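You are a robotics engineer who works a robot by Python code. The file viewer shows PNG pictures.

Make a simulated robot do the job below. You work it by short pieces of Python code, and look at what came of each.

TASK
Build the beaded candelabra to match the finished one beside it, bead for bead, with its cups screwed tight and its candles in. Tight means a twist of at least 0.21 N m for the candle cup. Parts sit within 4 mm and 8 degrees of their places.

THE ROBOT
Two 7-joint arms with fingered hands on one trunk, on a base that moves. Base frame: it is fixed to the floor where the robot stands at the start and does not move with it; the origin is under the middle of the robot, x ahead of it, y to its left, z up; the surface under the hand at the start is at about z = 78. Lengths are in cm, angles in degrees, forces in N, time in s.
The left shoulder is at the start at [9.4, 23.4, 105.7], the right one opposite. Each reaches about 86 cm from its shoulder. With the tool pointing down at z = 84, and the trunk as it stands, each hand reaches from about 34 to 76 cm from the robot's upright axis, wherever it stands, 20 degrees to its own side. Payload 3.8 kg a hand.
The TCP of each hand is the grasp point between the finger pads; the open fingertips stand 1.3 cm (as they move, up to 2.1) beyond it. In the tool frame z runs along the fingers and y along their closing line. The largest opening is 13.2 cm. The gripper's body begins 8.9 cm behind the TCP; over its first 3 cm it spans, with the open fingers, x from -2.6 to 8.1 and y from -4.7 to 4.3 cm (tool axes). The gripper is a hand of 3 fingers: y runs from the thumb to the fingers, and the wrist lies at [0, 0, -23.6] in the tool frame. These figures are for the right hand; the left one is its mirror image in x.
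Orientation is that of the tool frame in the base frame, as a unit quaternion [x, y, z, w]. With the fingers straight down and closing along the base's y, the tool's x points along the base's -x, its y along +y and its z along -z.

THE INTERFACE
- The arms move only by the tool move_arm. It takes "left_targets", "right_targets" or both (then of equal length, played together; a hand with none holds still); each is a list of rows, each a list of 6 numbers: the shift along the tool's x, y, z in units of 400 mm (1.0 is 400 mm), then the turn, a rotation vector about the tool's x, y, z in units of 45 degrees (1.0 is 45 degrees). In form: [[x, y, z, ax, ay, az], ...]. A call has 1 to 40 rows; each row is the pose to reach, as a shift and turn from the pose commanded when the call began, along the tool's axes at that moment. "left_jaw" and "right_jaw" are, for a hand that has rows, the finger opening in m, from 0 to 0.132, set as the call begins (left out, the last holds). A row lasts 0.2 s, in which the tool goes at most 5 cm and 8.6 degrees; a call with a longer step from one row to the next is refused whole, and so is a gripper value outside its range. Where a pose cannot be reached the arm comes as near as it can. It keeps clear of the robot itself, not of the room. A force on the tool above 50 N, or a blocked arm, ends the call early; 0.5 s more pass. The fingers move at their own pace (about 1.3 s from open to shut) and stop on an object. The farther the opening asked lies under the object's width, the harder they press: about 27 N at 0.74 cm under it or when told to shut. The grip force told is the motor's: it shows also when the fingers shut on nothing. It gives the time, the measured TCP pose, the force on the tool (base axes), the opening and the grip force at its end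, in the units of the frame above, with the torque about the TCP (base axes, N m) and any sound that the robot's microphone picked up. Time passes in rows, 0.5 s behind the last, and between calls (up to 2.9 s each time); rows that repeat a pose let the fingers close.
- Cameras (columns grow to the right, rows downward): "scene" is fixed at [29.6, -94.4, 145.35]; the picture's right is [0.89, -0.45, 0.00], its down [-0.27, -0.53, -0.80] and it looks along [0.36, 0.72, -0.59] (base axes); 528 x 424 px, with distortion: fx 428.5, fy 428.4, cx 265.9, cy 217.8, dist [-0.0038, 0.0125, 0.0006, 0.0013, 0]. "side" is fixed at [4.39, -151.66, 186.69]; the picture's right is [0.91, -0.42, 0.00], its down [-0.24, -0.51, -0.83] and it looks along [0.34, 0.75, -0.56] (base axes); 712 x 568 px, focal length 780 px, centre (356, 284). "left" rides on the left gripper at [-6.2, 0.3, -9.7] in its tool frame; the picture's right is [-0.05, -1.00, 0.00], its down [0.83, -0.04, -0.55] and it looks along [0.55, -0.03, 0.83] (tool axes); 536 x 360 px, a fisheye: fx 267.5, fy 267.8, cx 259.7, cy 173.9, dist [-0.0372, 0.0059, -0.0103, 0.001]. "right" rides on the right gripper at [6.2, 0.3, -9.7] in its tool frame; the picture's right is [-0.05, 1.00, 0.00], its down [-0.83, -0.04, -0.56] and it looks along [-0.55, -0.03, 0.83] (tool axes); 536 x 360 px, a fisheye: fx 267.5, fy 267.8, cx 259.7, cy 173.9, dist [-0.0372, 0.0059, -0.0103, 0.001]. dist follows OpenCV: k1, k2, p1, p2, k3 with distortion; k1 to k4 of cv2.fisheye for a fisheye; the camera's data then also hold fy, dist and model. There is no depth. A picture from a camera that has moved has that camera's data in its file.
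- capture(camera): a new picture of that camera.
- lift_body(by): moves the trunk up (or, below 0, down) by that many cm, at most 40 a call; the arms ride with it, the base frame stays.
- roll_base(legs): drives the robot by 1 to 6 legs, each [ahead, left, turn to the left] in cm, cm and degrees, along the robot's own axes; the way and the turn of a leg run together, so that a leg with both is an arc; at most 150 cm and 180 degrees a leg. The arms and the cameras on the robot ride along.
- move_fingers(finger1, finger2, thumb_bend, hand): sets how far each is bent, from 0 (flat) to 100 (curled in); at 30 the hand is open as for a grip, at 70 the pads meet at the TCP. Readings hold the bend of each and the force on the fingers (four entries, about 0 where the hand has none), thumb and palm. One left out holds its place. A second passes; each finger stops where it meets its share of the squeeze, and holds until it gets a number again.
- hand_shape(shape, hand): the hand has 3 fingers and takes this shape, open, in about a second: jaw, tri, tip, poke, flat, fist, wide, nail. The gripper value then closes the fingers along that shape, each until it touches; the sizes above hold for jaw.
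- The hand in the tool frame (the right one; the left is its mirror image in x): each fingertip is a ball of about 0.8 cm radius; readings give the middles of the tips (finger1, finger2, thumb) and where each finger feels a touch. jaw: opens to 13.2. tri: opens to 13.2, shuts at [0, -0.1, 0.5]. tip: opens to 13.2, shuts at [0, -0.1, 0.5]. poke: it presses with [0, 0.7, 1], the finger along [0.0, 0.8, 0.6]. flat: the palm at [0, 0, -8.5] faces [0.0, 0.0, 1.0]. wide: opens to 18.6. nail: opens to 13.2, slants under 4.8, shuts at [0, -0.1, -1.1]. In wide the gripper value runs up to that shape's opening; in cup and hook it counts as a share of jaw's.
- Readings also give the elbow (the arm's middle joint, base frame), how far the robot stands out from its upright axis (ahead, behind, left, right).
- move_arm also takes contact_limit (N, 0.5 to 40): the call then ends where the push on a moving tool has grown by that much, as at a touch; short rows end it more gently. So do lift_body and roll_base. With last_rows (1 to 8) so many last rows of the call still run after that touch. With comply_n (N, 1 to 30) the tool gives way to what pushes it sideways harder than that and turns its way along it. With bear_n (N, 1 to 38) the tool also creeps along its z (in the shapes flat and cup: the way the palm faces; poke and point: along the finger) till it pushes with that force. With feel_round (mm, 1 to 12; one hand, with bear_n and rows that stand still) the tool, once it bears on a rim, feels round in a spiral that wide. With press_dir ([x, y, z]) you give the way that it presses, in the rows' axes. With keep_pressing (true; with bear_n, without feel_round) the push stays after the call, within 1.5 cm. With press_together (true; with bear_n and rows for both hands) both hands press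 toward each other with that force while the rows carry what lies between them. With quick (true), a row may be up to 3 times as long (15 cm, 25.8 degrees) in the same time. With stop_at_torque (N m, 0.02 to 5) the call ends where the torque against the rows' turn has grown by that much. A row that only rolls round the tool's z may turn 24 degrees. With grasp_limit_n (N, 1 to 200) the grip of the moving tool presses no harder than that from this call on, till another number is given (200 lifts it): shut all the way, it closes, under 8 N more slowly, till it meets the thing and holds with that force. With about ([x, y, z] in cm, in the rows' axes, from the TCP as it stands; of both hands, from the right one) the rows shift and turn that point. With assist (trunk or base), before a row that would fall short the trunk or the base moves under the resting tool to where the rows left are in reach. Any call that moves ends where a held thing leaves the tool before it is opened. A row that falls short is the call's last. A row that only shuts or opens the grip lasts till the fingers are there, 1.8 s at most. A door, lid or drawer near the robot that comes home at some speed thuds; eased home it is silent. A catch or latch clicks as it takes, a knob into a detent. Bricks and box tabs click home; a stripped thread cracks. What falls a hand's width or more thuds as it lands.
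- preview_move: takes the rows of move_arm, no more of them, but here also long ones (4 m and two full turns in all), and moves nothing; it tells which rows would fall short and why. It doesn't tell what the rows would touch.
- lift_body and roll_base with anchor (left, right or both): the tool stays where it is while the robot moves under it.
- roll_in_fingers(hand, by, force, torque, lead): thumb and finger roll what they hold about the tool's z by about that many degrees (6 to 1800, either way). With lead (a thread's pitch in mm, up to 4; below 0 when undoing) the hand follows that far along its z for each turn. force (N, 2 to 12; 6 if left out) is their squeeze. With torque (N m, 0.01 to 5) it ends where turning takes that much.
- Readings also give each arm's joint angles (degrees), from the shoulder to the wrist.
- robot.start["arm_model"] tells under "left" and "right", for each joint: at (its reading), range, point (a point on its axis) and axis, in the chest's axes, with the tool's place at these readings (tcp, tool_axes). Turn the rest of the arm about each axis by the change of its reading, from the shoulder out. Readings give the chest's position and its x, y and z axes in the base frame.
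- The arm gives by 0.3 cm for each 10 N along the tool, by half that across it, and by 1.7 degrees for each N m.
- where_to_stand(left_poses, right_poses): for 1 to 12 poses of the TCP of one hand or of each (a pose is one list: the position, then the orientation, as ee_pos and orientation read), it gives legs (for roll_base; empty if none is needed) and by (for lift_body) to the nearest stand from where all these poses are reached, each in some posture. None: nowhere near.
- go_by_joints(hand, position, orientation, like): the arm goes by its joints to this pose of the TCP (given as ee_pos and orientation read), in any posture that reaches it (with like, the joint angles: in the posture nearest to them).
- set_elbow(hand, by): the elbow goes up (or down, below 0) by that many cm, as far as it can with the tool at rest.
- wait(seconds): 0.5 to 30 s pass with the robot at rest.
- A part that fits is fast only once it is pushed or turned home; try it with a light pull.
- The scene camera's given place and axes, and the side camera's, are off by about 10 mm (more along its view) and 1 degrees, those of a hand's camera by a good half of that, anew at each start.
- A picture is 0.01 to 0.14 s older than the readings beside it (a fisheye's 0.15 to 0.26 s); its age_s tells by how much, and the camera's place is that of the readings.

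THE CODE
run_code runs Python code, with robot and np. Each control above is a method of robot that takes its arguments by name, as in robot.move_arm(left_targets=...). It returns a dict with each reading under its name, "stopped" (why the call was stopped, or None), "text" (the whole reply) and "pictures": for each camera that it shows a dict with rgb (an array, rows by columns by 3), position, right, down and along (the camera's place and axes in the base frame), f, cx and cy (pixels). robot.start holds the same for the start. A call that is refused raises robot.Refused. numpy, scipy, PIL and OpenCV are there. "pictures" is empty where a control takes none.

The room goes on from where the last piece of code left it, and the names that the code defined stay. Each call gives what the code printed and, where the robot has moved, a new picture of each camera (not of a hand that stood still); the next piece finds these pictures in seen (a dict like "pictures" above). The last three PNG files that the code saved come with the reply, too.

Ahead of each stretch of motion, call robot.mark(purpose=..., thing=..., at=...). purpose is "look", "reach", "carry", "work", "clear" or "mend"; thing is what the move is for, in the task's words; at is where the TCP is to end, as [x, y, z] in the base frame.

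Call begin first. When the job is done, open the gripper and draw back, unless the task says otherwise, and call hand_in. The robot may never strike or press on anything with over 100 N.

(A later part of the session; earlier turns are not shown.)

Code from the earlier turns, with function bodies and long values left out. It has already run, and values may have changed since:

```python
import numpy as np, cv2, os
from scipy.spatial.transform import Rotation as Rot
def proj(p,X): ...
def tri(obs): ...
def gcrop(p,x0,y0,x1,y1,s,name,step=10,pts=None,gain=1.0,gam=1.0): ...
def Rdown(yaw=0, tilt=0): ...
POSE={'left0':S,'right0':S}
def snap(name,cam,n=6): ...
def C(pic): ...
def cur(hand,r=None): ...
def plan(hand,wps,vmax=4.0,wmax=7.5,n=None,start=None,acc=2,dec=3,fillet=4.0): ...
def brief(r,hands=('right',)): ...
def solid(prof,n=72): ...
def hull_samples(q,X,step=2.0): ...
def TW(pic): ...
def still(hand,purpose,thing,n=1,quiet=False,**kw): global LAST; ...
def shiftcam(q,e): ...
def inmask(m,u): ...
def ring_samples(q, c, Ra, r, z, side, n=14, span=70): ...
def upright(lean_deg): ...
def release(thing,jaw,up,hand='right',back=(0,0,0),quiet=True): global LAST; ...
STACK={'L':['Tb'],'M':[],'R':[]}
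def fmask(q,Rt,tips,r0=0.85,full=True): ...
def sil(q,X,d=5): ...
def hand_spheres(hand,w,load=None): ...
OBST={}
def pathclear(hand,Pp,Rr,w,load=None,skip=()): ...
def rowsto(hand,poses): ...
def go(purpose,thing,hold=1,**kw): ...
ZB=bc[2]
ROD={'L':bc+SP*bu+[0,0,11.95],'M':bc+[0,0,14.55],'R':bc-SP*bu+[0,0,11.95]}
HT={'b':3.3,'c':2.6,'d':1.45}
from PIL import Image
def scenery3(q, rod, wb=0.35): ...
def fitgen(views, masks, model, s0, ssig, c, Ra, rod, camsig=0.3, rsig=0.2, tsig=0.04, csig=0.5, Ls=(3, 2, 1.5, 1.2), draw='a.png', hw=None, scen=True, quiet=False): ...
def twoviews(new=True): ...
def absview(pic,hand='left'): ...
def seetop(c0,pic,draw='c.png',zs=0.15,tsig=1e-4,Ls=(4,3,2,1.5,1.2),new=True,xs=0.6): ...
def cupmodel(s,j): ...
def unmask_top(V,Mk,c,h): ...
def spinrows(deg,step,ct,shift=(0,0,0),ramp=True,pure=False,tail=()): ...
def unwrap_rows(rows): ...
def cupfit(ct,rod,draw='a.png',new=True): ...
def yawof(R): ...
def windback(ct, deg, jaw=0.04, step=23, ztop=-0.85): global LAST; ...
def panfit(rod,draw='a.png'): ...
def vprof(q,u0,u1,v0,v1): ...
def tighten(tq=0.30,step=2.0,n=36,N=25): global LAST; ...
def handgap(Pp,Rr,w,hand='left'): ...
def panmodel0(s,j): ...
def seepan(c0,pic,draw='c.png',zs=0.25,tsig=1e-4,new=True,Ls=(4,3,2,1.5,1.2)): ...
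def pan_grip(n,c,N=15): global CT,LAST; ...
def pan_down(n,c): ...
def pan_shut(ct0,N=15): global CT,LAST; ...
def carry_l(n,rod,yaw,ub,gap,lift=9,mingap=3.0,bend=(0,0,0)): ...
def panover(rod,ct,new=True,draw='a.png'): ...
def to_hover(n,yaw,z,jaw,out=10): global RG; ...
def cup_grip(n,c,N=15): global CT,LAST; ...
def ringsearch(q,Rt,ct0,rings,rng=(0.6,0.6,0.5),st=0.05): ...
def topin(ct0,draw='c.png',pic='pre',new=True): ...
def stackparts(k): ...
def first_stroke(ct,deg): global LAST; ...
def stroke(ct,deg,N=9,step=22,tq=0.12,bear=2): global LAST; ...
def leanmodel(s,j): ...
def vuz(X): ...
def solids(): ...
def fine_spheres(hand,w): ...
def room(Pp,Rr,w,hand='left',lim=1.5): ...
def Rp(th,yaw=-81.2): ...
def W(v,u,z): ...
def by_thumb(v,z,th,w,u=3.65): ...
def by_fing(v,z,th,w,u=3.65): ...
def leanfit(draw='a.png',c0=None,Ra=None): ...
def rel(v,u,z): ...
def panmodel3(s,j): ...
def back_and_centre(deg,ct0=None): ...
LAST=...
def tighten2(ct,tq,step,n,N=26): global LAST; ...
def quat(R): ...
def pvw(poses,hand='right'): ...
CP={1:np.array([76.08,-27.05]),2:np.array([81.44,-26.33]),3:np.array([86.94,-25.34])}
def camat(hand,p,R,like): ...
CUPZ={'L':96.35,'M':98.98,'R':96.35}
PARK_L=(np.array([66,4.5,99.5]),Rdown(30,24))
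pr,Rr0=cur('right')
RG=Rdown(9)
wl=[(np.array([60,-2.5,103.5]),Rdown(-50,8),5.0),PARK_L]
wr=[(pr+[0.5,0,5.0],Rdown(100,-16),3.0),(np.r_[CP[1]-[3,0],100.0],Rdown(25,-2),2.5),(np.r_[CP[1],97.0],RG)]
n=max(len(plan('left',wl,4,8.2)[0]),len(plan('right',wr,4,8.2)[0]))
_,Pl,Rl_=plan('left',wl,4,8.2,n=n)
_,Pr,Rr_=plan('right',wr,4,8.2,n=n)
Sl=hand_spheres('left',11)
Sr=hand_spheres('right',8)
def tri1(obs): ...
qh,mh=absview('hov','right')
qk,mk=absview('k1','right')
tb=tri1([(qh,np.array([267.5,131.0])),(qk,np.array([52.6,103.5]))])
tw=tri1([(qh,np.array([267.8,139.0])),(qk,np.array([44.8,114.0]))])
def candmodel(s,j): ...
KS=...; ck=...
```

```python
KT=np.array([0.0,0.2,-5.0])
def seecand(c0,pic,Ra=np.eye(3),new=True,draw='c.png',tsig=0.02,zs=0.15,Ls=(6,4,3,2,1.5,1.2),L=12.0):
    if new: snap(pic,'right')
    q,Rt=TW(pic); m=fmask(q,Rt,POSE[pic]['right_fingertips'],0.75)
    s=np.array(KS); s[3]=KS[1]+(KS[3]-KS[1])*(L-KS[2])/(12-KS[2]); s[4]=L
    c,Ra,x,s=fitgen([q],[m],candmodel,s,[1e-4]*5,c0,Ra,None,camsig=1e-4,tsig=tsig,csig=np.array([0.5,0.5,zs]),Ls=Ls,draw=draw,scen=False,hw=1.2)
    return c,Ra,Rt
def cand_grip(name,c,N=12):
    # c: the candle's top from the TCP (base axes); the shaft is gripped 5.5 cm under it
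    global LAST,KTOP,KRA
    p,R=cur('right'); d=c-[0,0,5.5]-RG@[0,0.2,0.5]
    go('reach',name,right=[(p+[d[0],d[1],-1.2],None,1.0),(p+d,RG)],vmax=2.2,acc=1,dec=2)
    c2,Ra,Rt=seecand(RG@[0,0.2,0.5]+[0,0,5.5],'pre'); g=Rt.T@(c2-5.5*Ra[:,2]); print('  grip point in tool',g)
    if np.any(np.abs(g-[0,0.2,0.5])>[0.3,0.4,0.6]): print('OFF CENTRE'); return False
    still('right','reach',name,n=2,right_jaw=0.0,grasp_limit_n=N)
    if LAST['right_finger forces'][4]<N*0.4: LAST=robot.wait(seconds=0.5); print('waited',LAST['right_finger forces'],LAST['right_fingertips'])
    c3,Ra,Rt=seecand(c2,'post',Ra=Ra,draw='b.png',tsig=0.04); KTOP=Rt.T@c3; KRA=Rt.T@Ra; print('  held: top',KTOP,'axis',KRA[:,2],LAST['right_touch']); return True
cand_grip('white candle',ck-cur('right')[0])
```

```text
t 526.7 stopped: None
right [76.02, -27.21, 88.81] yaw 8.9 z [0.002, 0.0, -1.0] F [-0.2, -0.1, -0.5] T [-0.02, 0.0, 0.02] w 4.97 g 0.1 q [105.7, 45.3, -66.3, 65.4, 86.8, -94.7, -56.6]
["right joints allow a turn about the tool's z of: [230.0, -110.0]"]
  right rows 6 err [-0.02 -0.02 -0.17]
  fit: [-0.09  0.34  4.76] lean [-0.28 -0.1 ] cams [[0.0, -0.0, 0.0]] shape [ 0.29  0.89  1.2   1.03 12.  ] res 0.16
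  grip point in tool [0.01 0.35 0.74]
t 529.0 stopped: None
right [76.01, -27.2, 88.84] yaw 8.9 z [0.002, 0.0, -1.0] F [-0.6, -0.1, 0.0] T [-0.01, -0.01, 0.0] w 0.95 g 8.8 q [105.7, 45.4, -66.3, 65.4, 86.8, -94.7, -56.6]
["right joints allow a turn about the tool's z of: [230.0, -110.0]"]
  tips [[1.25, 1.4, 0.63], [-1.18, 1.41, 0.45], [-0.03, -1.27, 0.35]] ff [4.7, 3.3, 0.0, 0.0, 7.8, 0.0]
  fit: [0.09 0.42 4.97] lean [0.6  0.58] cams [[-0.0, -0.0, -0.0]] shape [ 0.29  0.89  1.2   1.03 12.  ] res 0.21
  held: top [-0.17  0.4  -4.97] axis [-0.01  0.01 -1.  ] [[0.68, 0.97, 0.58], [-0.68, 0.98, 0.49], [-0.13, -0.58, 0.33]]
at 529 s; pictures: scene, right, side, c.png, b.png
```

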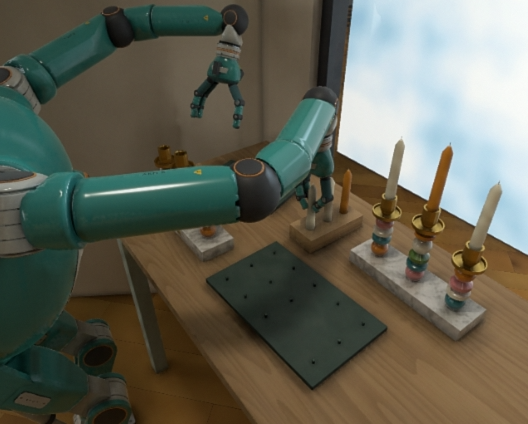

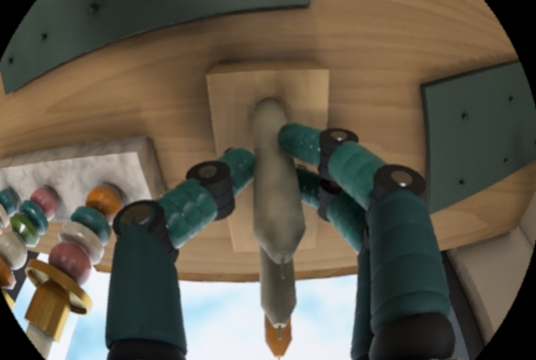

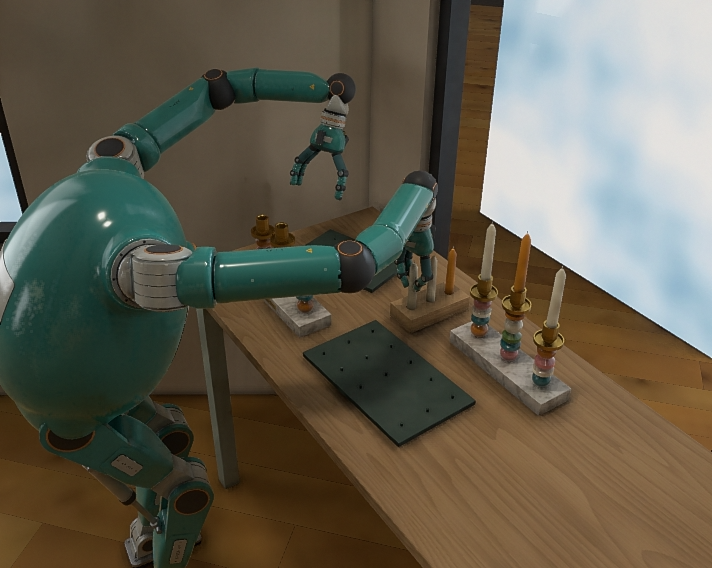

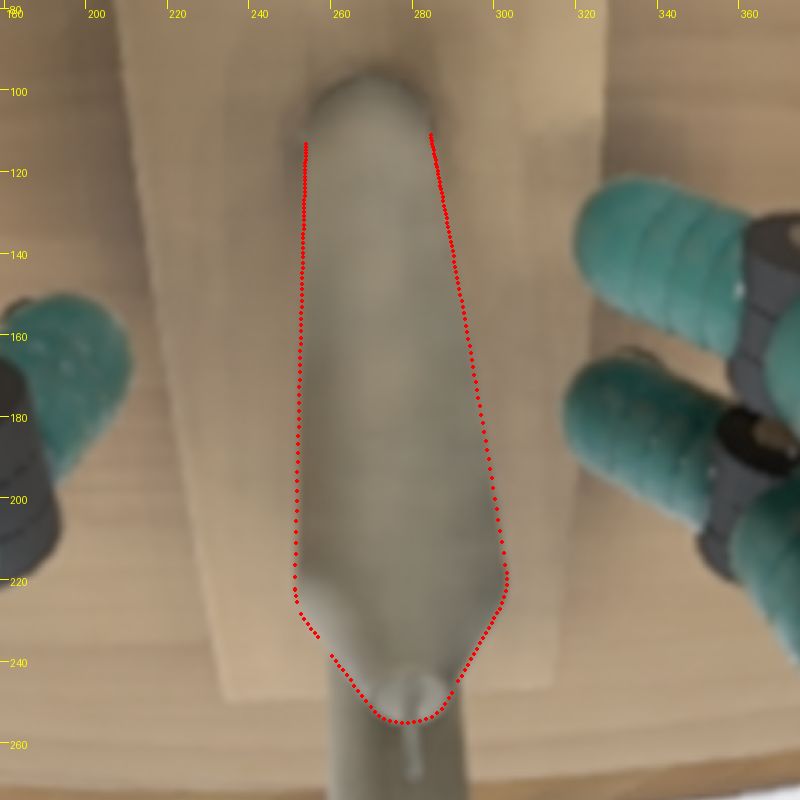

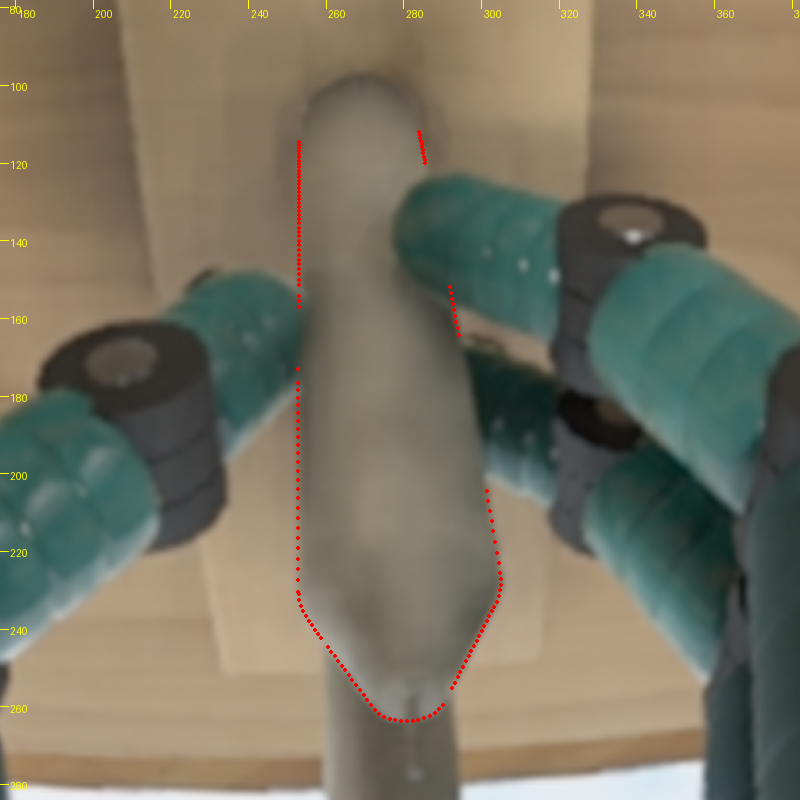

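```python
KL=15.4
def cand_carry(name,key,rod,yaw,gap,Lc,via=None):
    p,R0=cur('right'); R=Rot.from_euler('z',yaw-yawof(R0),degrees=True).as_matrix()@R0; kb=KTOP-Lc*KRA[:,2]
    tgt=np.r_[ROD[rod][:2],CUPZ[rod]+gap]-R@kb; OBST.pop(key,None)
    load=[np.r_[KTOP-z*KRA[:,2],1.1] for z in np.arange(1,Lc-0.9,1.5)]+[np.r_[kb+1.1*KRA[:,2],1.1]]
    d=tgt-p; d[2]=0; L=np.linalg.norm(d); u=d/L
    wps=[(p+[0,0,5.0],R0,0.5),(p+[0,0,12],None,6.0),(np.r_[(tgt-u*12)[:2] if via is None else via,tgt[2]+1.8],None,7.0),(tgt+[0,0,1.5],R,2.0),(tgt,R)]
    _,Pp,Rr=plan('right',wps,3.6,acc=3); Sx=hand_spheres('right',1.0,load); po,Ro=cur('left'); So=hand_spheres('left',11); Xo=po+So[:,:3]@Ro.T
    g=min((np.linalg.norm((a+Sx[:,:3]@A.T)[:,None]-Xo[None],axis=2)-Sx[:,3][:,None]-So[:,3][None]).min() for a,A in zip(Pp,Rr)); print('  gap to left hand %.1f'%g,handgap(Pp,Rr,1.0,'right'))
    if g<3: raise RuntimeError('too close')
    go('carry',name,right=wps,vmax=3.6,acc=3,load=load,need=0.6); print('  ',LAST['right_fingertips'],LAST['right_finger forces'])
cand_carry('white candle','candle1','L',35,1.0,16.0)
V,Mk,p,Rt=twoviews(True)
gcrop(V[0],210,40,330,160,7,'a.png',gam=0.8); gcrop(V[1],150,170,270,330,6,'b.png',gam=0.8)
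```

```text
gap to left hand 10.5 11.1
  room right {'candle2': (2.3, 0), 'cupL': (0.7, 16)}
t 533.1 stopped: None
right [50.85, 1.07, 108.25] yaw 35.2 z [-0.003, 0.001, -1.0] F [-0.3, -0.4, -0.6] T [-0.03, -0.02, -0.03] w 0.87 g 9.1 q [139.8, 22.8, -68.5, 80.6, 114.0, -100.2, -32.9]
["right joints allow a turn about the tool's z of: [220.0, -140.0]"]
  right rows 18 err [-0.08  0.06 -0.13]
   [[1.28, 1.26, 0.57], [-1.29, 1.37, 0.51], [-0.03, -1.27, 0.35]] [5.5, 4.0, 0.0, 0.0, 8.3, 0.0]
at 533 s; pictures: scene, right, side, a.png, b.png
```

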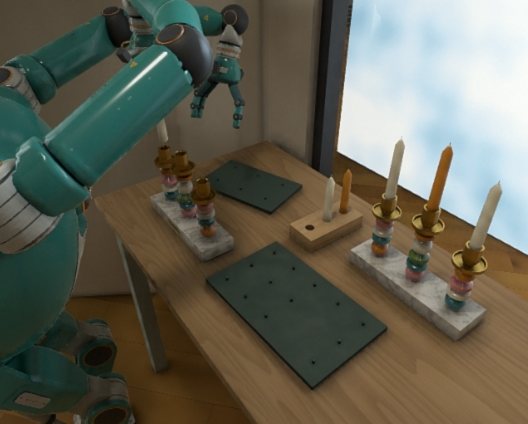

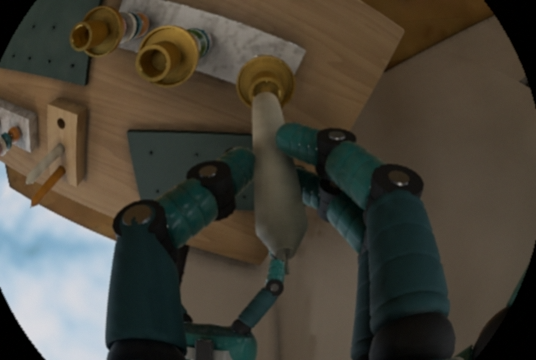

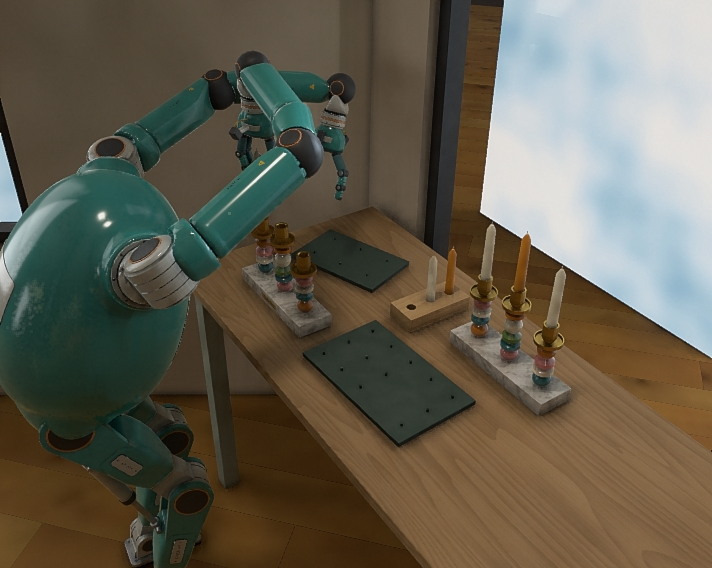

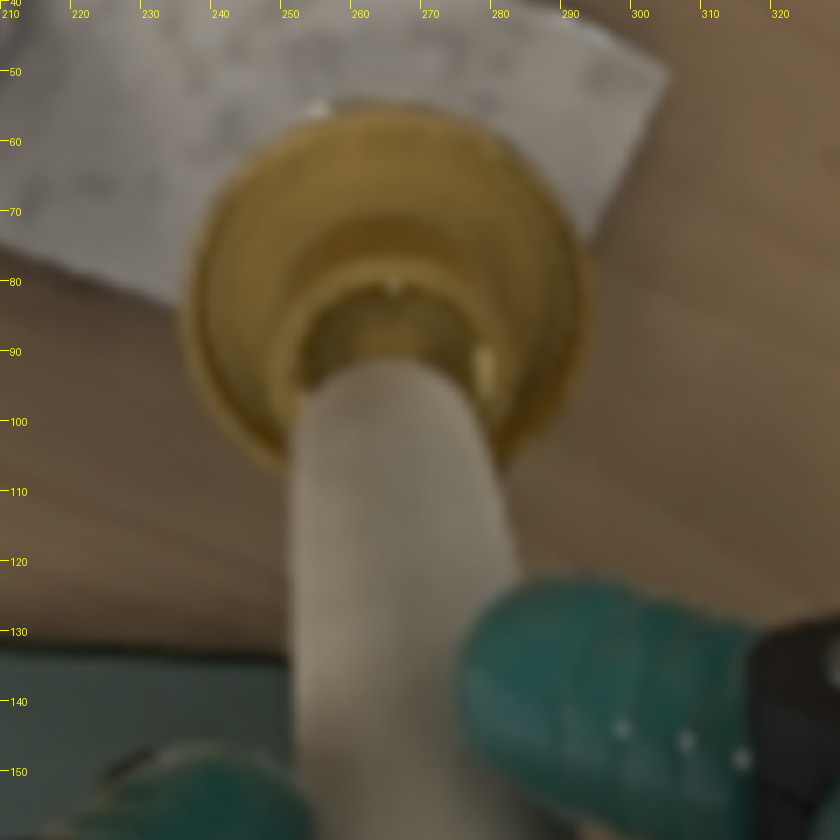

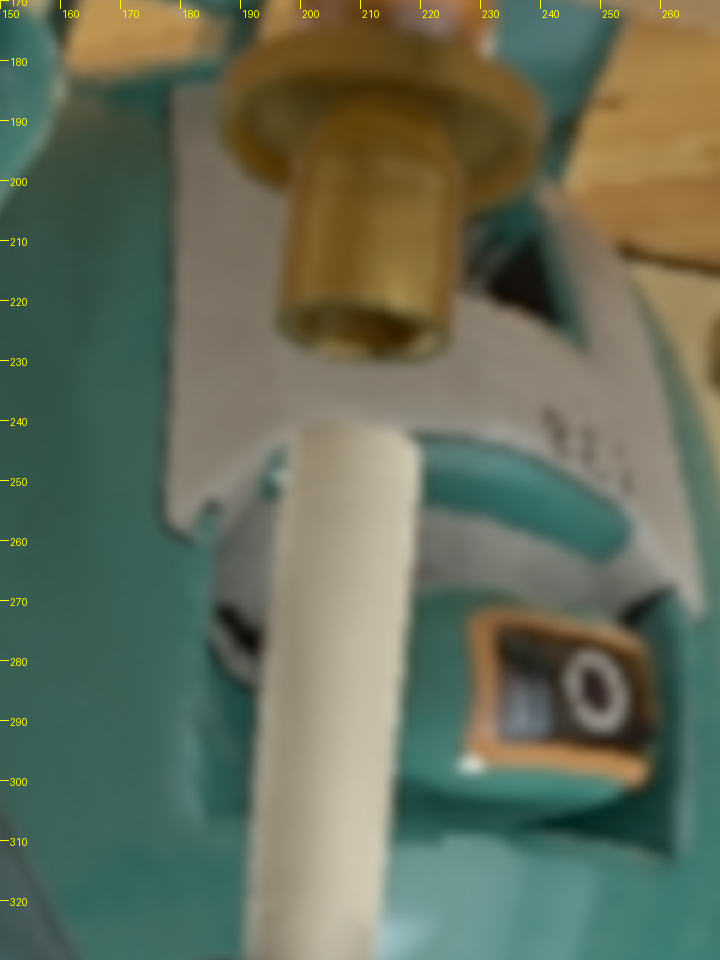

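```python
_scen3=scenery3
def scenery3(q,rod,wb=0.3):
    out=_scen3(q,rod,wb)
    for k in 'LMR':
        if STACK[k][-1][1]=='u':
            c=np.r_[ROD[k][:2],cuptopz(k)]; w=1.2 if k==rod else 0.5
            for r,sd in [(1.51,1),(1.51,-1),(1.17,1),(1.17,-1)]:
                X,u,nv=ring_samples(q,c,np.eye(3),r,0,sd,n=16,span=88); steep=(q['position'][2]-c[2])/np.linalg.norm(q['position']-c)>0.6
                out.append((X,u,nv,np.ones(len(X))*(w if steep or r>1.3 else 0.0)))
    return out
def cuptopz(k): return ZB+sum(HT[n[1]] for n in STACK[k] if n[1] in 'bcdpu')+0.27
print([cuptopz(k) for k in 'LMR'])
def candfoot(s,j):
    rb,L=s
    return np.array([(rb-0.12,0),(rb,0.25),(0.89,L-1.2),(0.29,L)]),[],(lambda B,u:np.where(B[:,2]<3,1.0,0.5))
def candfit(rod,kb,Ka,s0,ssig,new=True,draw='a.png',Ls=(5,4,3,2,1.5,1.2),camsig=0.25):
    V,Mk,p,Rt=twoviews(new)
    cb,Ra,x,s=fitgen(V,Mk,candfoot,s0,ssig,p+Rt@kb,Rt@Ka,rod,Ls=Ls,draw=None,camsig=camsig,tsig=0.03)
    ims=[]
    for j in (0,1):
        q=shiftcam(V[j],x[5+6*j:11+6*j]); X=solid(candfoot(s,j)[0])@Ra.T+cb; bm=sil(q,X,3)
        u=np.vstack([hull_samples(q,X)[1]]+[u[(w>0)&(inmask(bm,u)==0)] for _,u,_,w in scenery3(q,rod)]); m=proj(q,np.r_[ROD[rod][:2],cuptopz(rod)])[0].round()
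        ims.append(np.array(gcrop(q,m[0]-50,m[1]-40,m[0]+50,m[1]+60,8,None,pts=u,gam=0.7,step=20)))
    if draw: Image.fromarray(np.hstack(ims)).save(draw)
    b=Rt.T@(cb-p-x[5:8]); off=cb-np.r_[ROD[rod][:2],cuptopz(rod)]; print('  foot from cup top',off,'in tool',b,'top in tool',b+s[1]*Rt.T@Ra[:,2])
    return off,Ra,b,Rt.T@Ra,s,x
LSH=np.zeros(3)
for L0 in (14.8,15.4):
    off,Ra,KB,KA,s,x=candfit('L',KTOP-L0*np.array([0,0.012,-1.0])+[0,0,0],np.diag([-1.,1,-1]),[1.07,L0],[0.05,0.4],new=False,draw='a.png' if L0<15 else 'b.png')
```

```text
[np.float64(96.40322518470812), np.float64(99.00322518470813), np.float64(96.40322518470812)]
  fit: [0.32 0.09 5.23] lean [-2.11  0.26] cams [[-0.13, -0.11, 0.28], [0.04, 0.21, 0.21]] shape [ 1.11 15.07] res 0.15
  foot from cup top [0.32 0.09 1.98] in tool [-0.5   0.07 10.15] top in tool [-0.06  0.48 -4.91]
  fit: [0.32 0.09 5.22] lean [-2.19  0.19] cams [[-0.13, -0.11, 0.28], [0.04, 0.21, 0.2]] shape [ 1.11 15.11] res 0.15
  foot from cup top [0.32 0.09 1.97] in tool [-0.5   0.07 10.16] top in tool [-0.04  0.48 -4.93]
at 533 s; pictures: a.png, b.png
```

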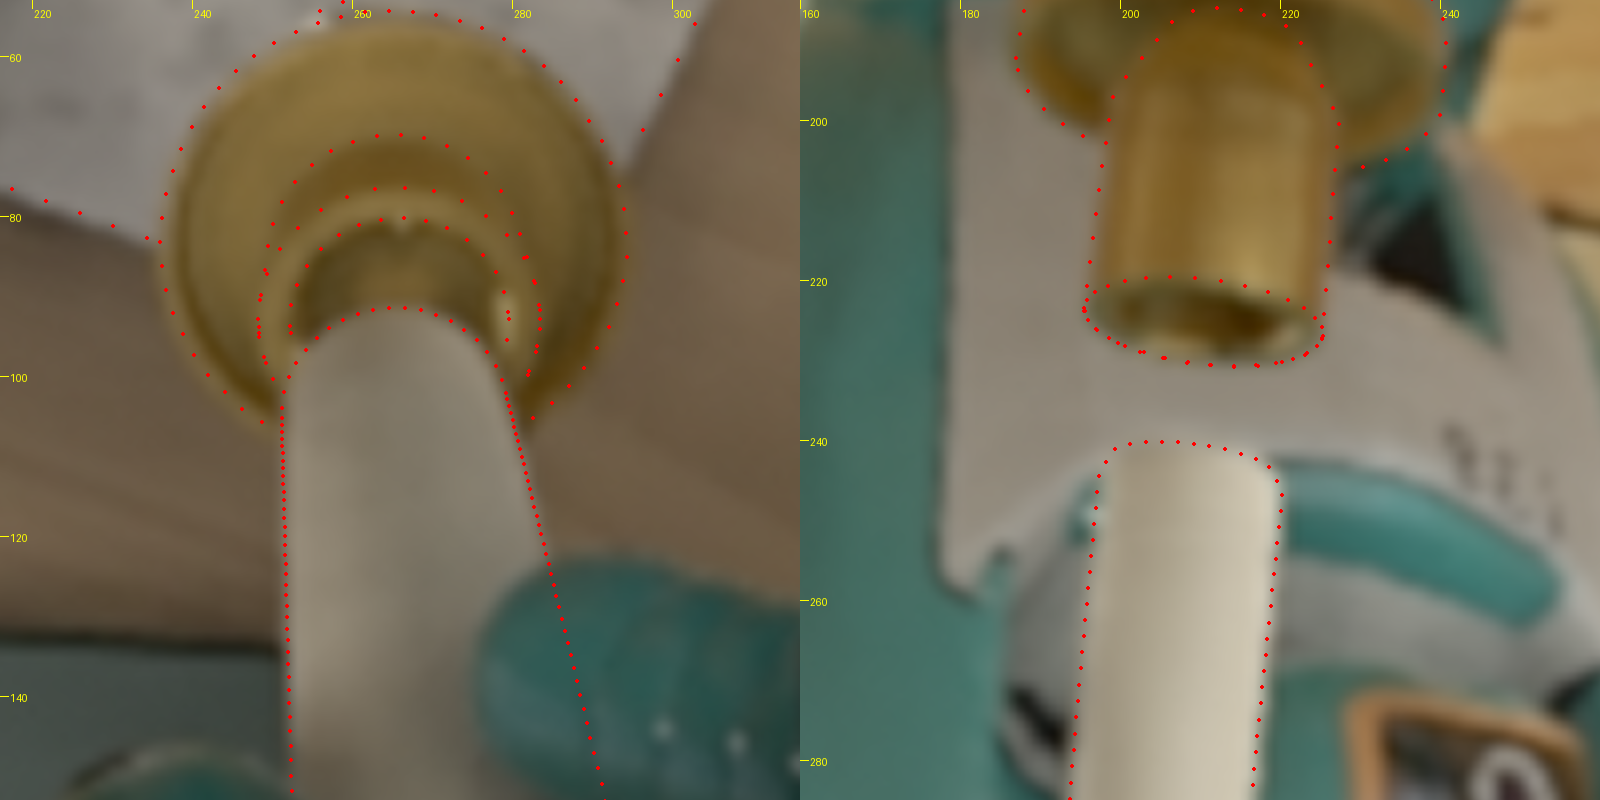

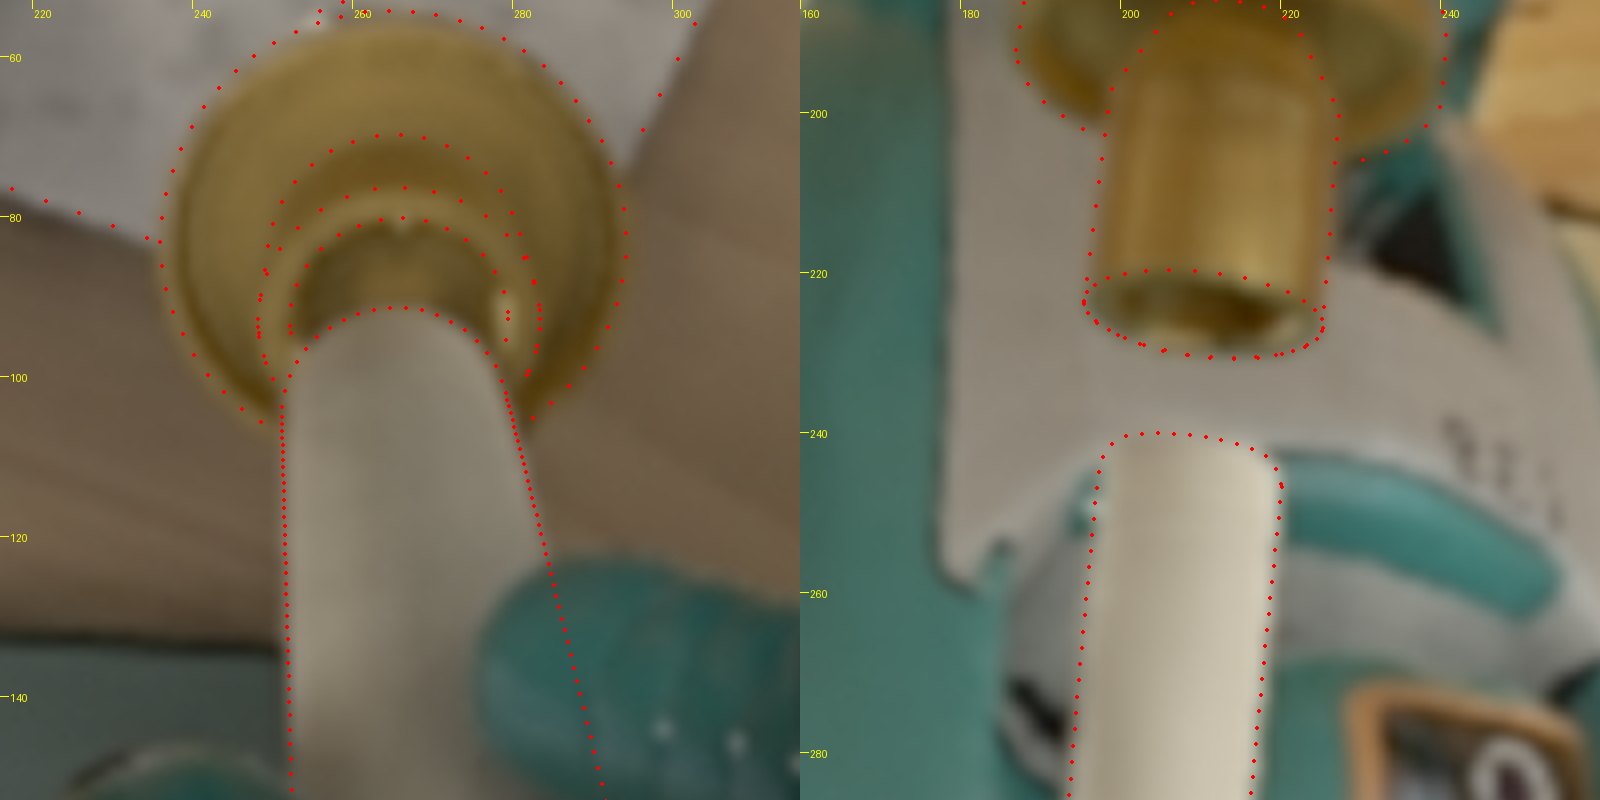

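```python
KS2=np.array([1.1,15.1]); LSH=np.array([0.04,0.21,0.2])
def cand_align(name,rod,off,Ra,kb,gap=0.45):
    p,R=cur('right'); R2=upright(np.degrees(Ra[:2,2]))@R; t=p+R@kb-R2@kb-np.r_[off[:2],off[2]-gap]
    go('carry',name,right=[(t,R2)],vmax=0.6,wmax=1.5,acc=0,dec=1)
def cand_insert(name,rod,off,kb,limit=5,depth=2.6):
    global LAST
    p,R=cur('right'); base=p-np.r_[off[:2],0]; zs=[0.1]; 
    while zs[-1]<off[2]+depth-1e-6: zs.append(min(off[2]+depth,zs[-1]+(0.17 if zs[-1]<off[2]+0.35 else 0.35)))
    robot.mark(purpose='carry',thing=name,at=[round(float(v),2) for v in base-[0,0,zs[-1]]])
    LAST=robot.move_arm(right_targets=rowsto('right',[(base-[0,0,z],R) for z in zs]),contact_limit=limit); brief(LAST)
    print('  went down %.2f of %.2f'%(p[2]-cur('right')[0][2],zs[-1]),LAST['right_fingertips'],LAST['right_finger forces'])
cand_align('white candle','L',off,Ra,KB)
off,Ra,KB,KA,s,x=candfit('L',KB,KA,KS2,[1e-4,1e-4],Ls=(3,2,1.5,1.2),draw='a.png')
if np.linalg.norm(off[:2])<0.3 and off[2]>0.1:
    cand_insert('white candle','L',off,KB)
    V,Mk,p,Rt=twoviews(True)
    Image.fromarray(np.hstack([np.array(gcrop(V[0],200,50,340,290,3.5,None,gam=0.8)),np.array(gcrop(V[1],140,120,280,360,3.5,None,gam=0.8))])).save('b.png')
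```

```text
t 534.4 stopped: None
right [50.76, 0.81, 106.83] yaw 35.2 z [-0.034, -0.0, -0.999] F [-1.1, 1.0, -0.2] T [-0.01, -0.01, 0.0] w 0.87 g 9.4 q [137.7, 22.9, -68.6, 81.3, 114.1, -99.5, -32.9]
["right joints allow a turn about the tool's z of: [230.0, -140.0]"]
  right rows 4 err [-0.16 -0.13  0.09]
  fit: [ 0.01 -0.12  3.67] lean [-0.44  0.  ] cams [[-0.03, -0.11, 0.14], [-0.0, -0.01, 0.02]] shape [ 1.1 15.1] res 0.15
  foot from cup top [ 0.01 -0.12  0.42] in tool [-0.54  0.1  10.14] top in tool [-0.01  0.48 -4.95]
t 537.3 stopped: None
right [50.82, 1.08, 103.93] yaw 35.1 z [-0.034, 0.002, -0.999] F [0.6, -1.0, 3.0] T [-0.07, 0.0, 0.01] w 0.8 g 11.8 q [135.0, 22.5, -69.7, 84.0, 111.8, -97.1, -31.6]
["right joints allow a turn about the tool's z of: [230.0, -140.0]"]
  went down 2.90 of 3.02 [[1.2, 1.24, 0.54], [-1.29, 1.37, 0.51], [-0.03, -1.27, 0.35]] [5.8, 4.6, 0.1, 0.0, 9.8, 0.0]
at 537 s; pictures: scene, right, side, a.png, b.png
```

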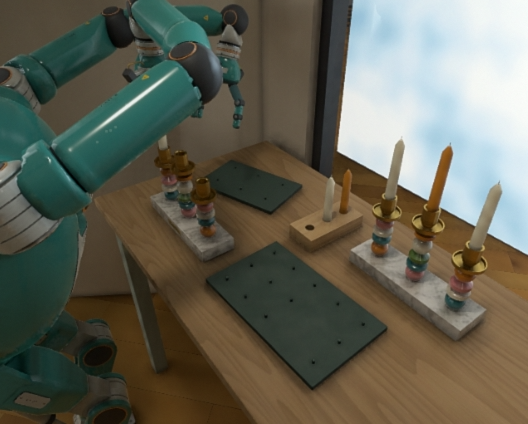

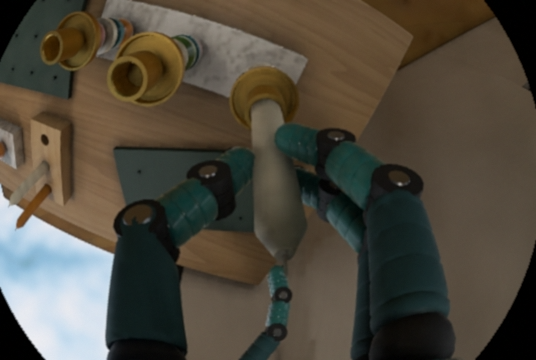

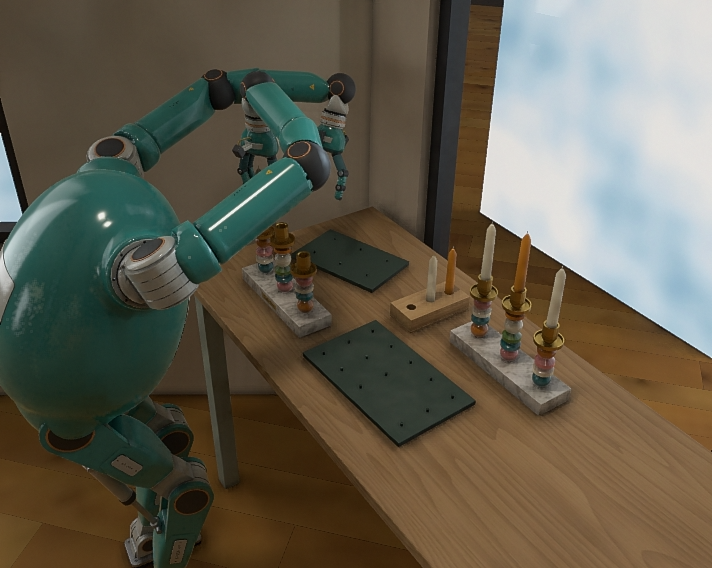

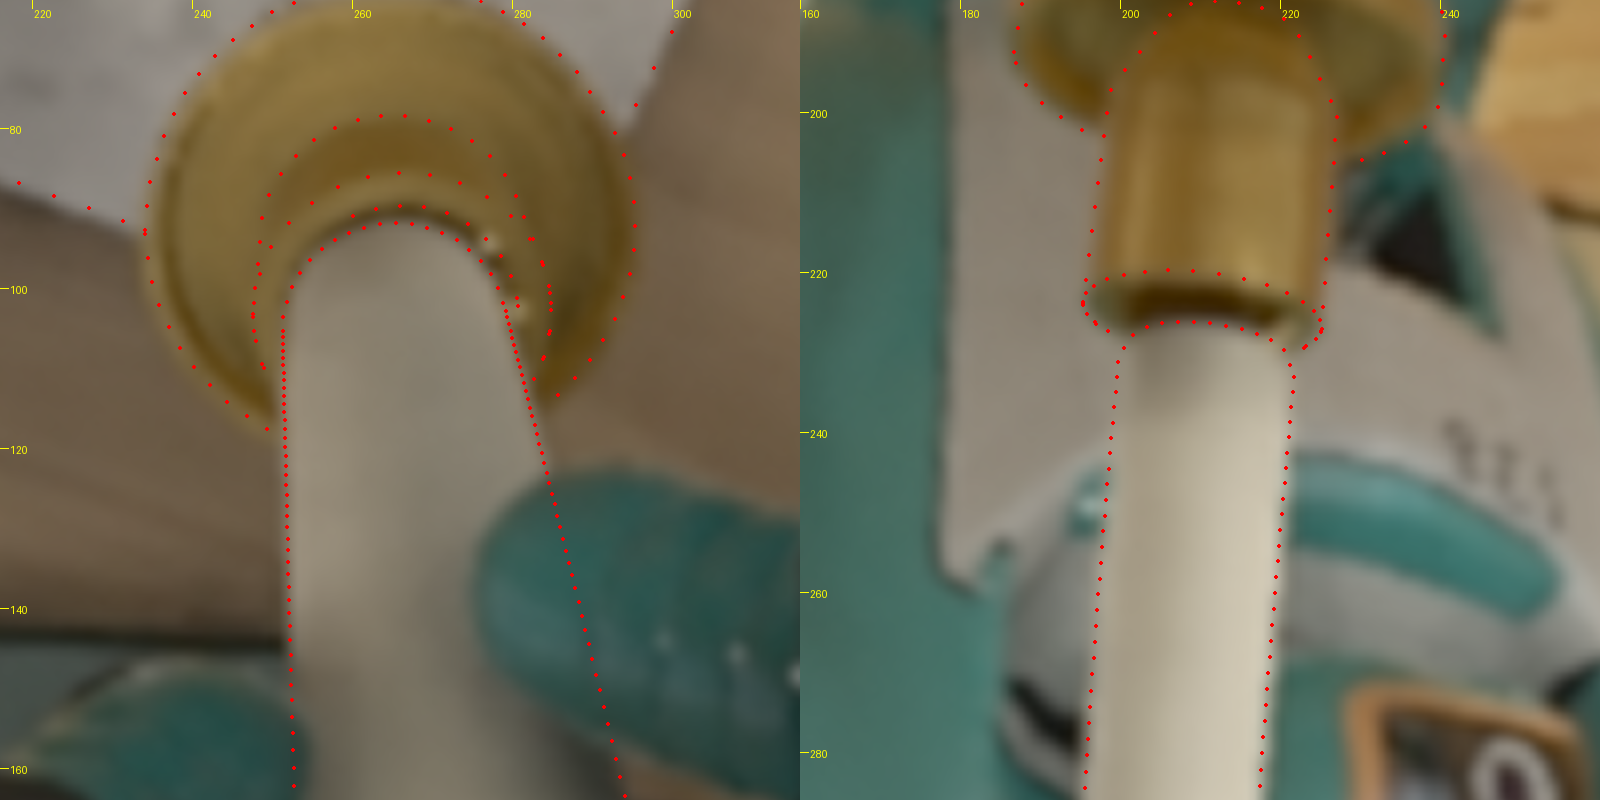

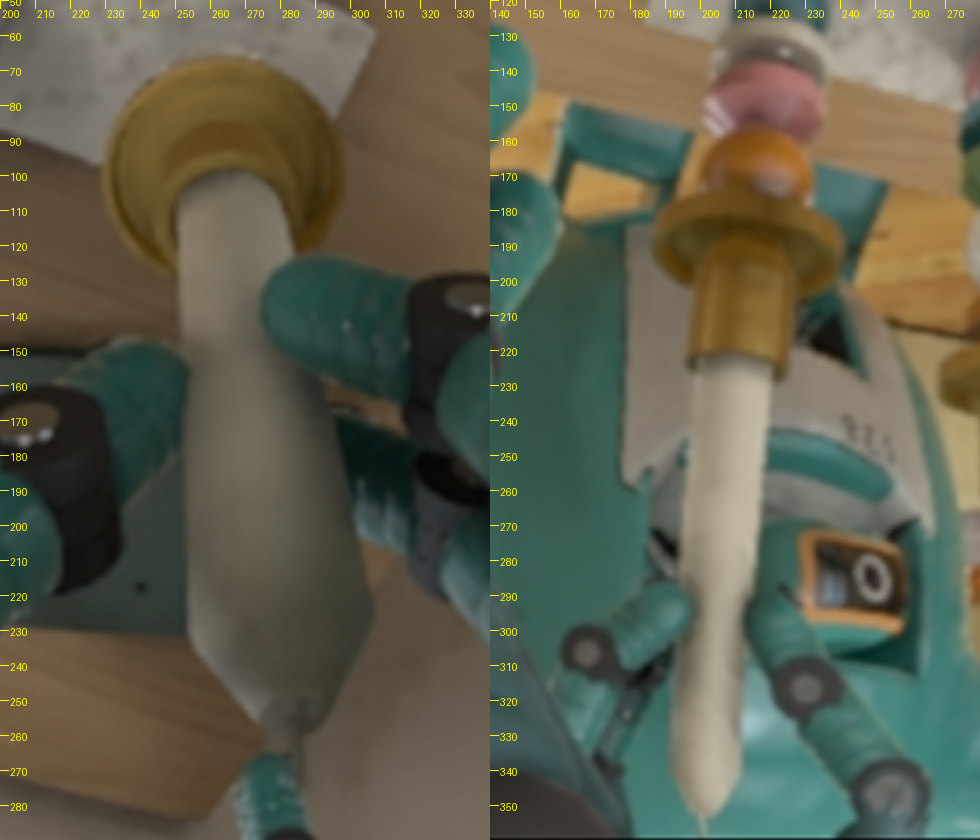

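```python
def canddepth(rod,kb,Ka,new=True,draw=None):
    V,Mk,p,Rt=twoviews(new)
    def cm(s,j): return np.array([(1.055,3.3),(0.89,13.9),(0.29,15.1)]),[],(lambda B,u:1.0*(B[:,2]>3.8))
    cb,Ra,x,s=fitgen(V,Mk,cm,[0.],[1e-4],p+Rt@kb,Rt@Ka,rod,Ls=(4,3,2,1.5,1.2),draw=draw,camsig=0.2,tsig=0.03,hw=1.2,quiet=True)
    b=Rt.T@(cb-p-x[5:8]); print('  foot from cup top',cb-np.r_[ROD[rod][:2],cuptopz(rod)],'lean',np.degrees(Ra[:2,2]),'top above marble %.2f'%(cb[2]+15.1-ZB),'foot in tool',b); return b,Rt.T@Ra
KB,KA=canddepth('L',KB,KA,new=False)
def press_home(name,N=8):
    global LAST
    p,R=cur('right'); robot.mark(purpose='work',thing=name,at=[round(float(v),2) for v in p])
    LAST=robot.move_arm(right_targets=[[0]*6]*4,bear_n=N,press_dir=[float(v) for v in R.T@[0,0,-1.0]],right_jaw=0.0,grasp_limit_n=20); brief(LAST)
    print('  sank %.2f'%(p[2]-cur('right')[0][2]),LAST.get('right_mean force'),LAST['right_fingertips'],LAST['right_finger forces'])
press_home('white candle')
KB,KA=canddepth('L',KB,KA,draw='a.png')
```

```text
foot from cup top [ 0.12  0.11 -2.35] lean [-0.86 -0.1 ] top above marble 27.95 foot in tool [-0.62  0.02 10.1 ]
t 538.3 stopped: None
right [50.91, 1.04, 103.98] yaw 35.0 z [-0.035, 0.004, -0.999] F [0.3, -0.6, 6.4] T [0.02, -0.03, -0.01] w 0.89 g 20.4 q [134.8, 22.5, -69.7, 84.2, 111.6, -97.0, -31.6]
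["right joints allow a turn about the tool's z of: [230.0, -140.0]"]
  sank -0.05 [0.22, -0.99, 5.9] [[1.22, 1.19, 0.4], [-1.11, 1.36, 0.44], [-0.02, -1.07, 0.45]] [10.9, 10.4, 0.0, 0.0, 20.2, 0.0]
  foot from cup top [ 0.13  0.13 -2.37] lean [-0.82 -0.18] top above marble 27.93 foot in tool [-0.63  0.07 10.01]
at 538 s; pictures: scene, side, a.png
```

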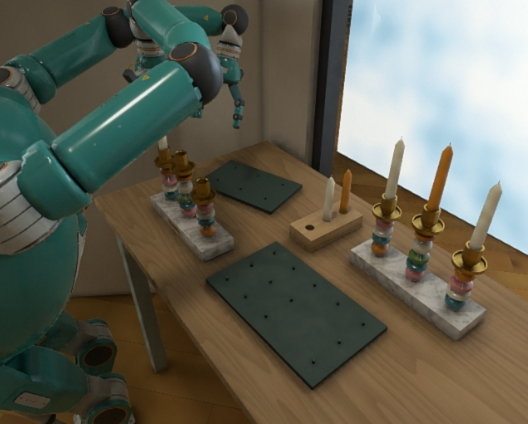

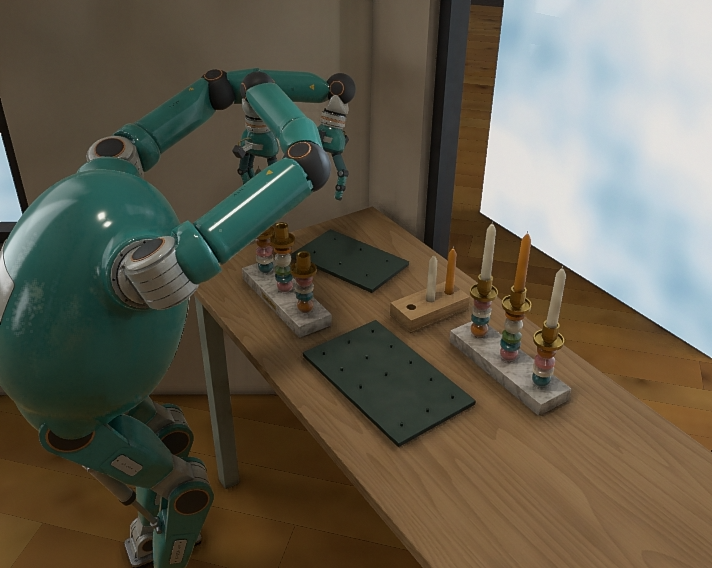

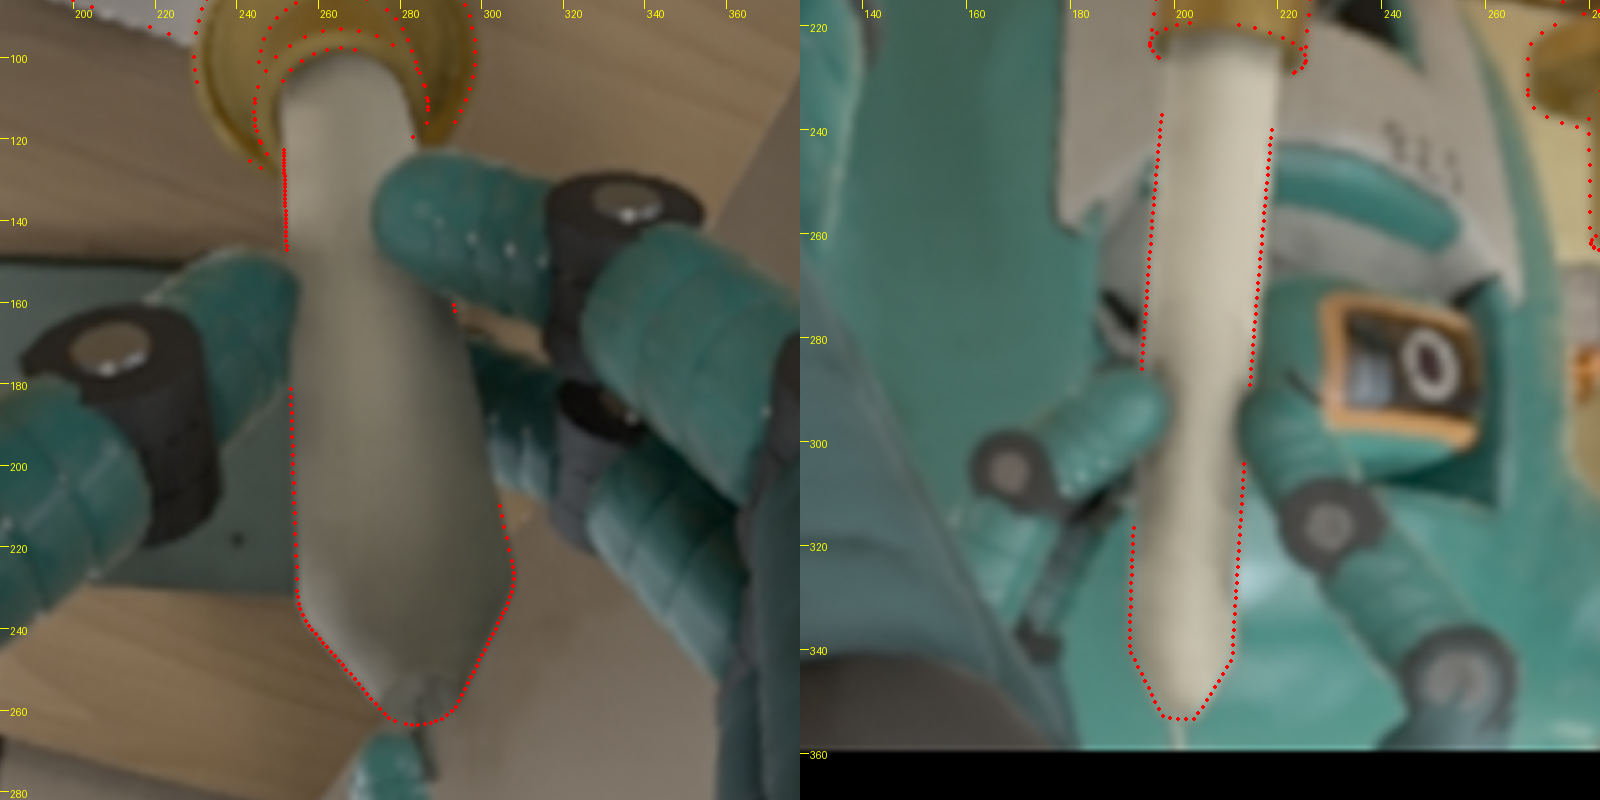

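```python
OBST['candleL']=(ROD['L'][:2],1.0,109.9)
release('white candle',0.05,8.2,hand='right')
p,R0=cur('right'); RG=Rdown(9); tgt=np.r_[CP[2],97.0]; d=tgt-p; d[2]=0; u=d/np.linalg.norm(d)
wps=[(p+u*13+[0,0,0.3],None,7.0),(tgt+[0,0,3.5]-u*1.0,RG,3.5),(tgt,RG)]
_,Pp,Rr=plan('right',wps); g=handgap(Pp,Rr,5.0,'right'); print('gap',g)
if g>3:
    go('reach','white candle',right=wps,need=0.7)
    p,R=cur('right'); c,Ra,Rt=seecand(np.r_[CP[2],93.95]-p,'hov',tsig=0.01); print(c+p)
    snap('ho','left'); gcrop(C('ho'),140,120,400,360,3.5,'a.png',gam=0.8)
```

```text
t 541.6 stopped: None
right [50.97, 1.19, 111.8] yaw 35.1 z [-0.039, 0.002, -0.999] F [0.5, 0.0, -0.3] T [0.01, -0.02, 0.03] w 4.95 g 0.1 q [141.4, 21.4, -64.7, 73.9, 115.5, -105.7, -35.2]
["right joints allow a turn about the tool's z of: [230.0, -140.0]"]
gap 9.2
  room right {'candleL': (0.8, 1), 'candle2': (2.0, 13)}
t 544.8 stopped: None
right [81.29, -26.51, 96.9] yaw 8.9 z [-0.004, -0.0, -1.0] F [-0.4, 0.0, 0.6] T [0.04, -0.02, 0.03] w 4.95 g 0.1 q [120.6, 31.0, -78.1, 27.4, 96.3, -97.4, -76.4]
["right joints allow a turn about the tool's z of: [250.0, -90.0]"]
  right rows 14 err [-0.15 -0.18 -0.1 ]
  fit: [ 0.05  0.49 -3.02] lean [-0.13  0.23] cams [[0.0, -0.0, 0.0]] shape [ 0.29  0.89  1.2   1.03 12.  ] res 0.11
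[ 81.34 -26.02  93.88]
at 545 s; pictures: scene, right, side, c.png, a.png
```

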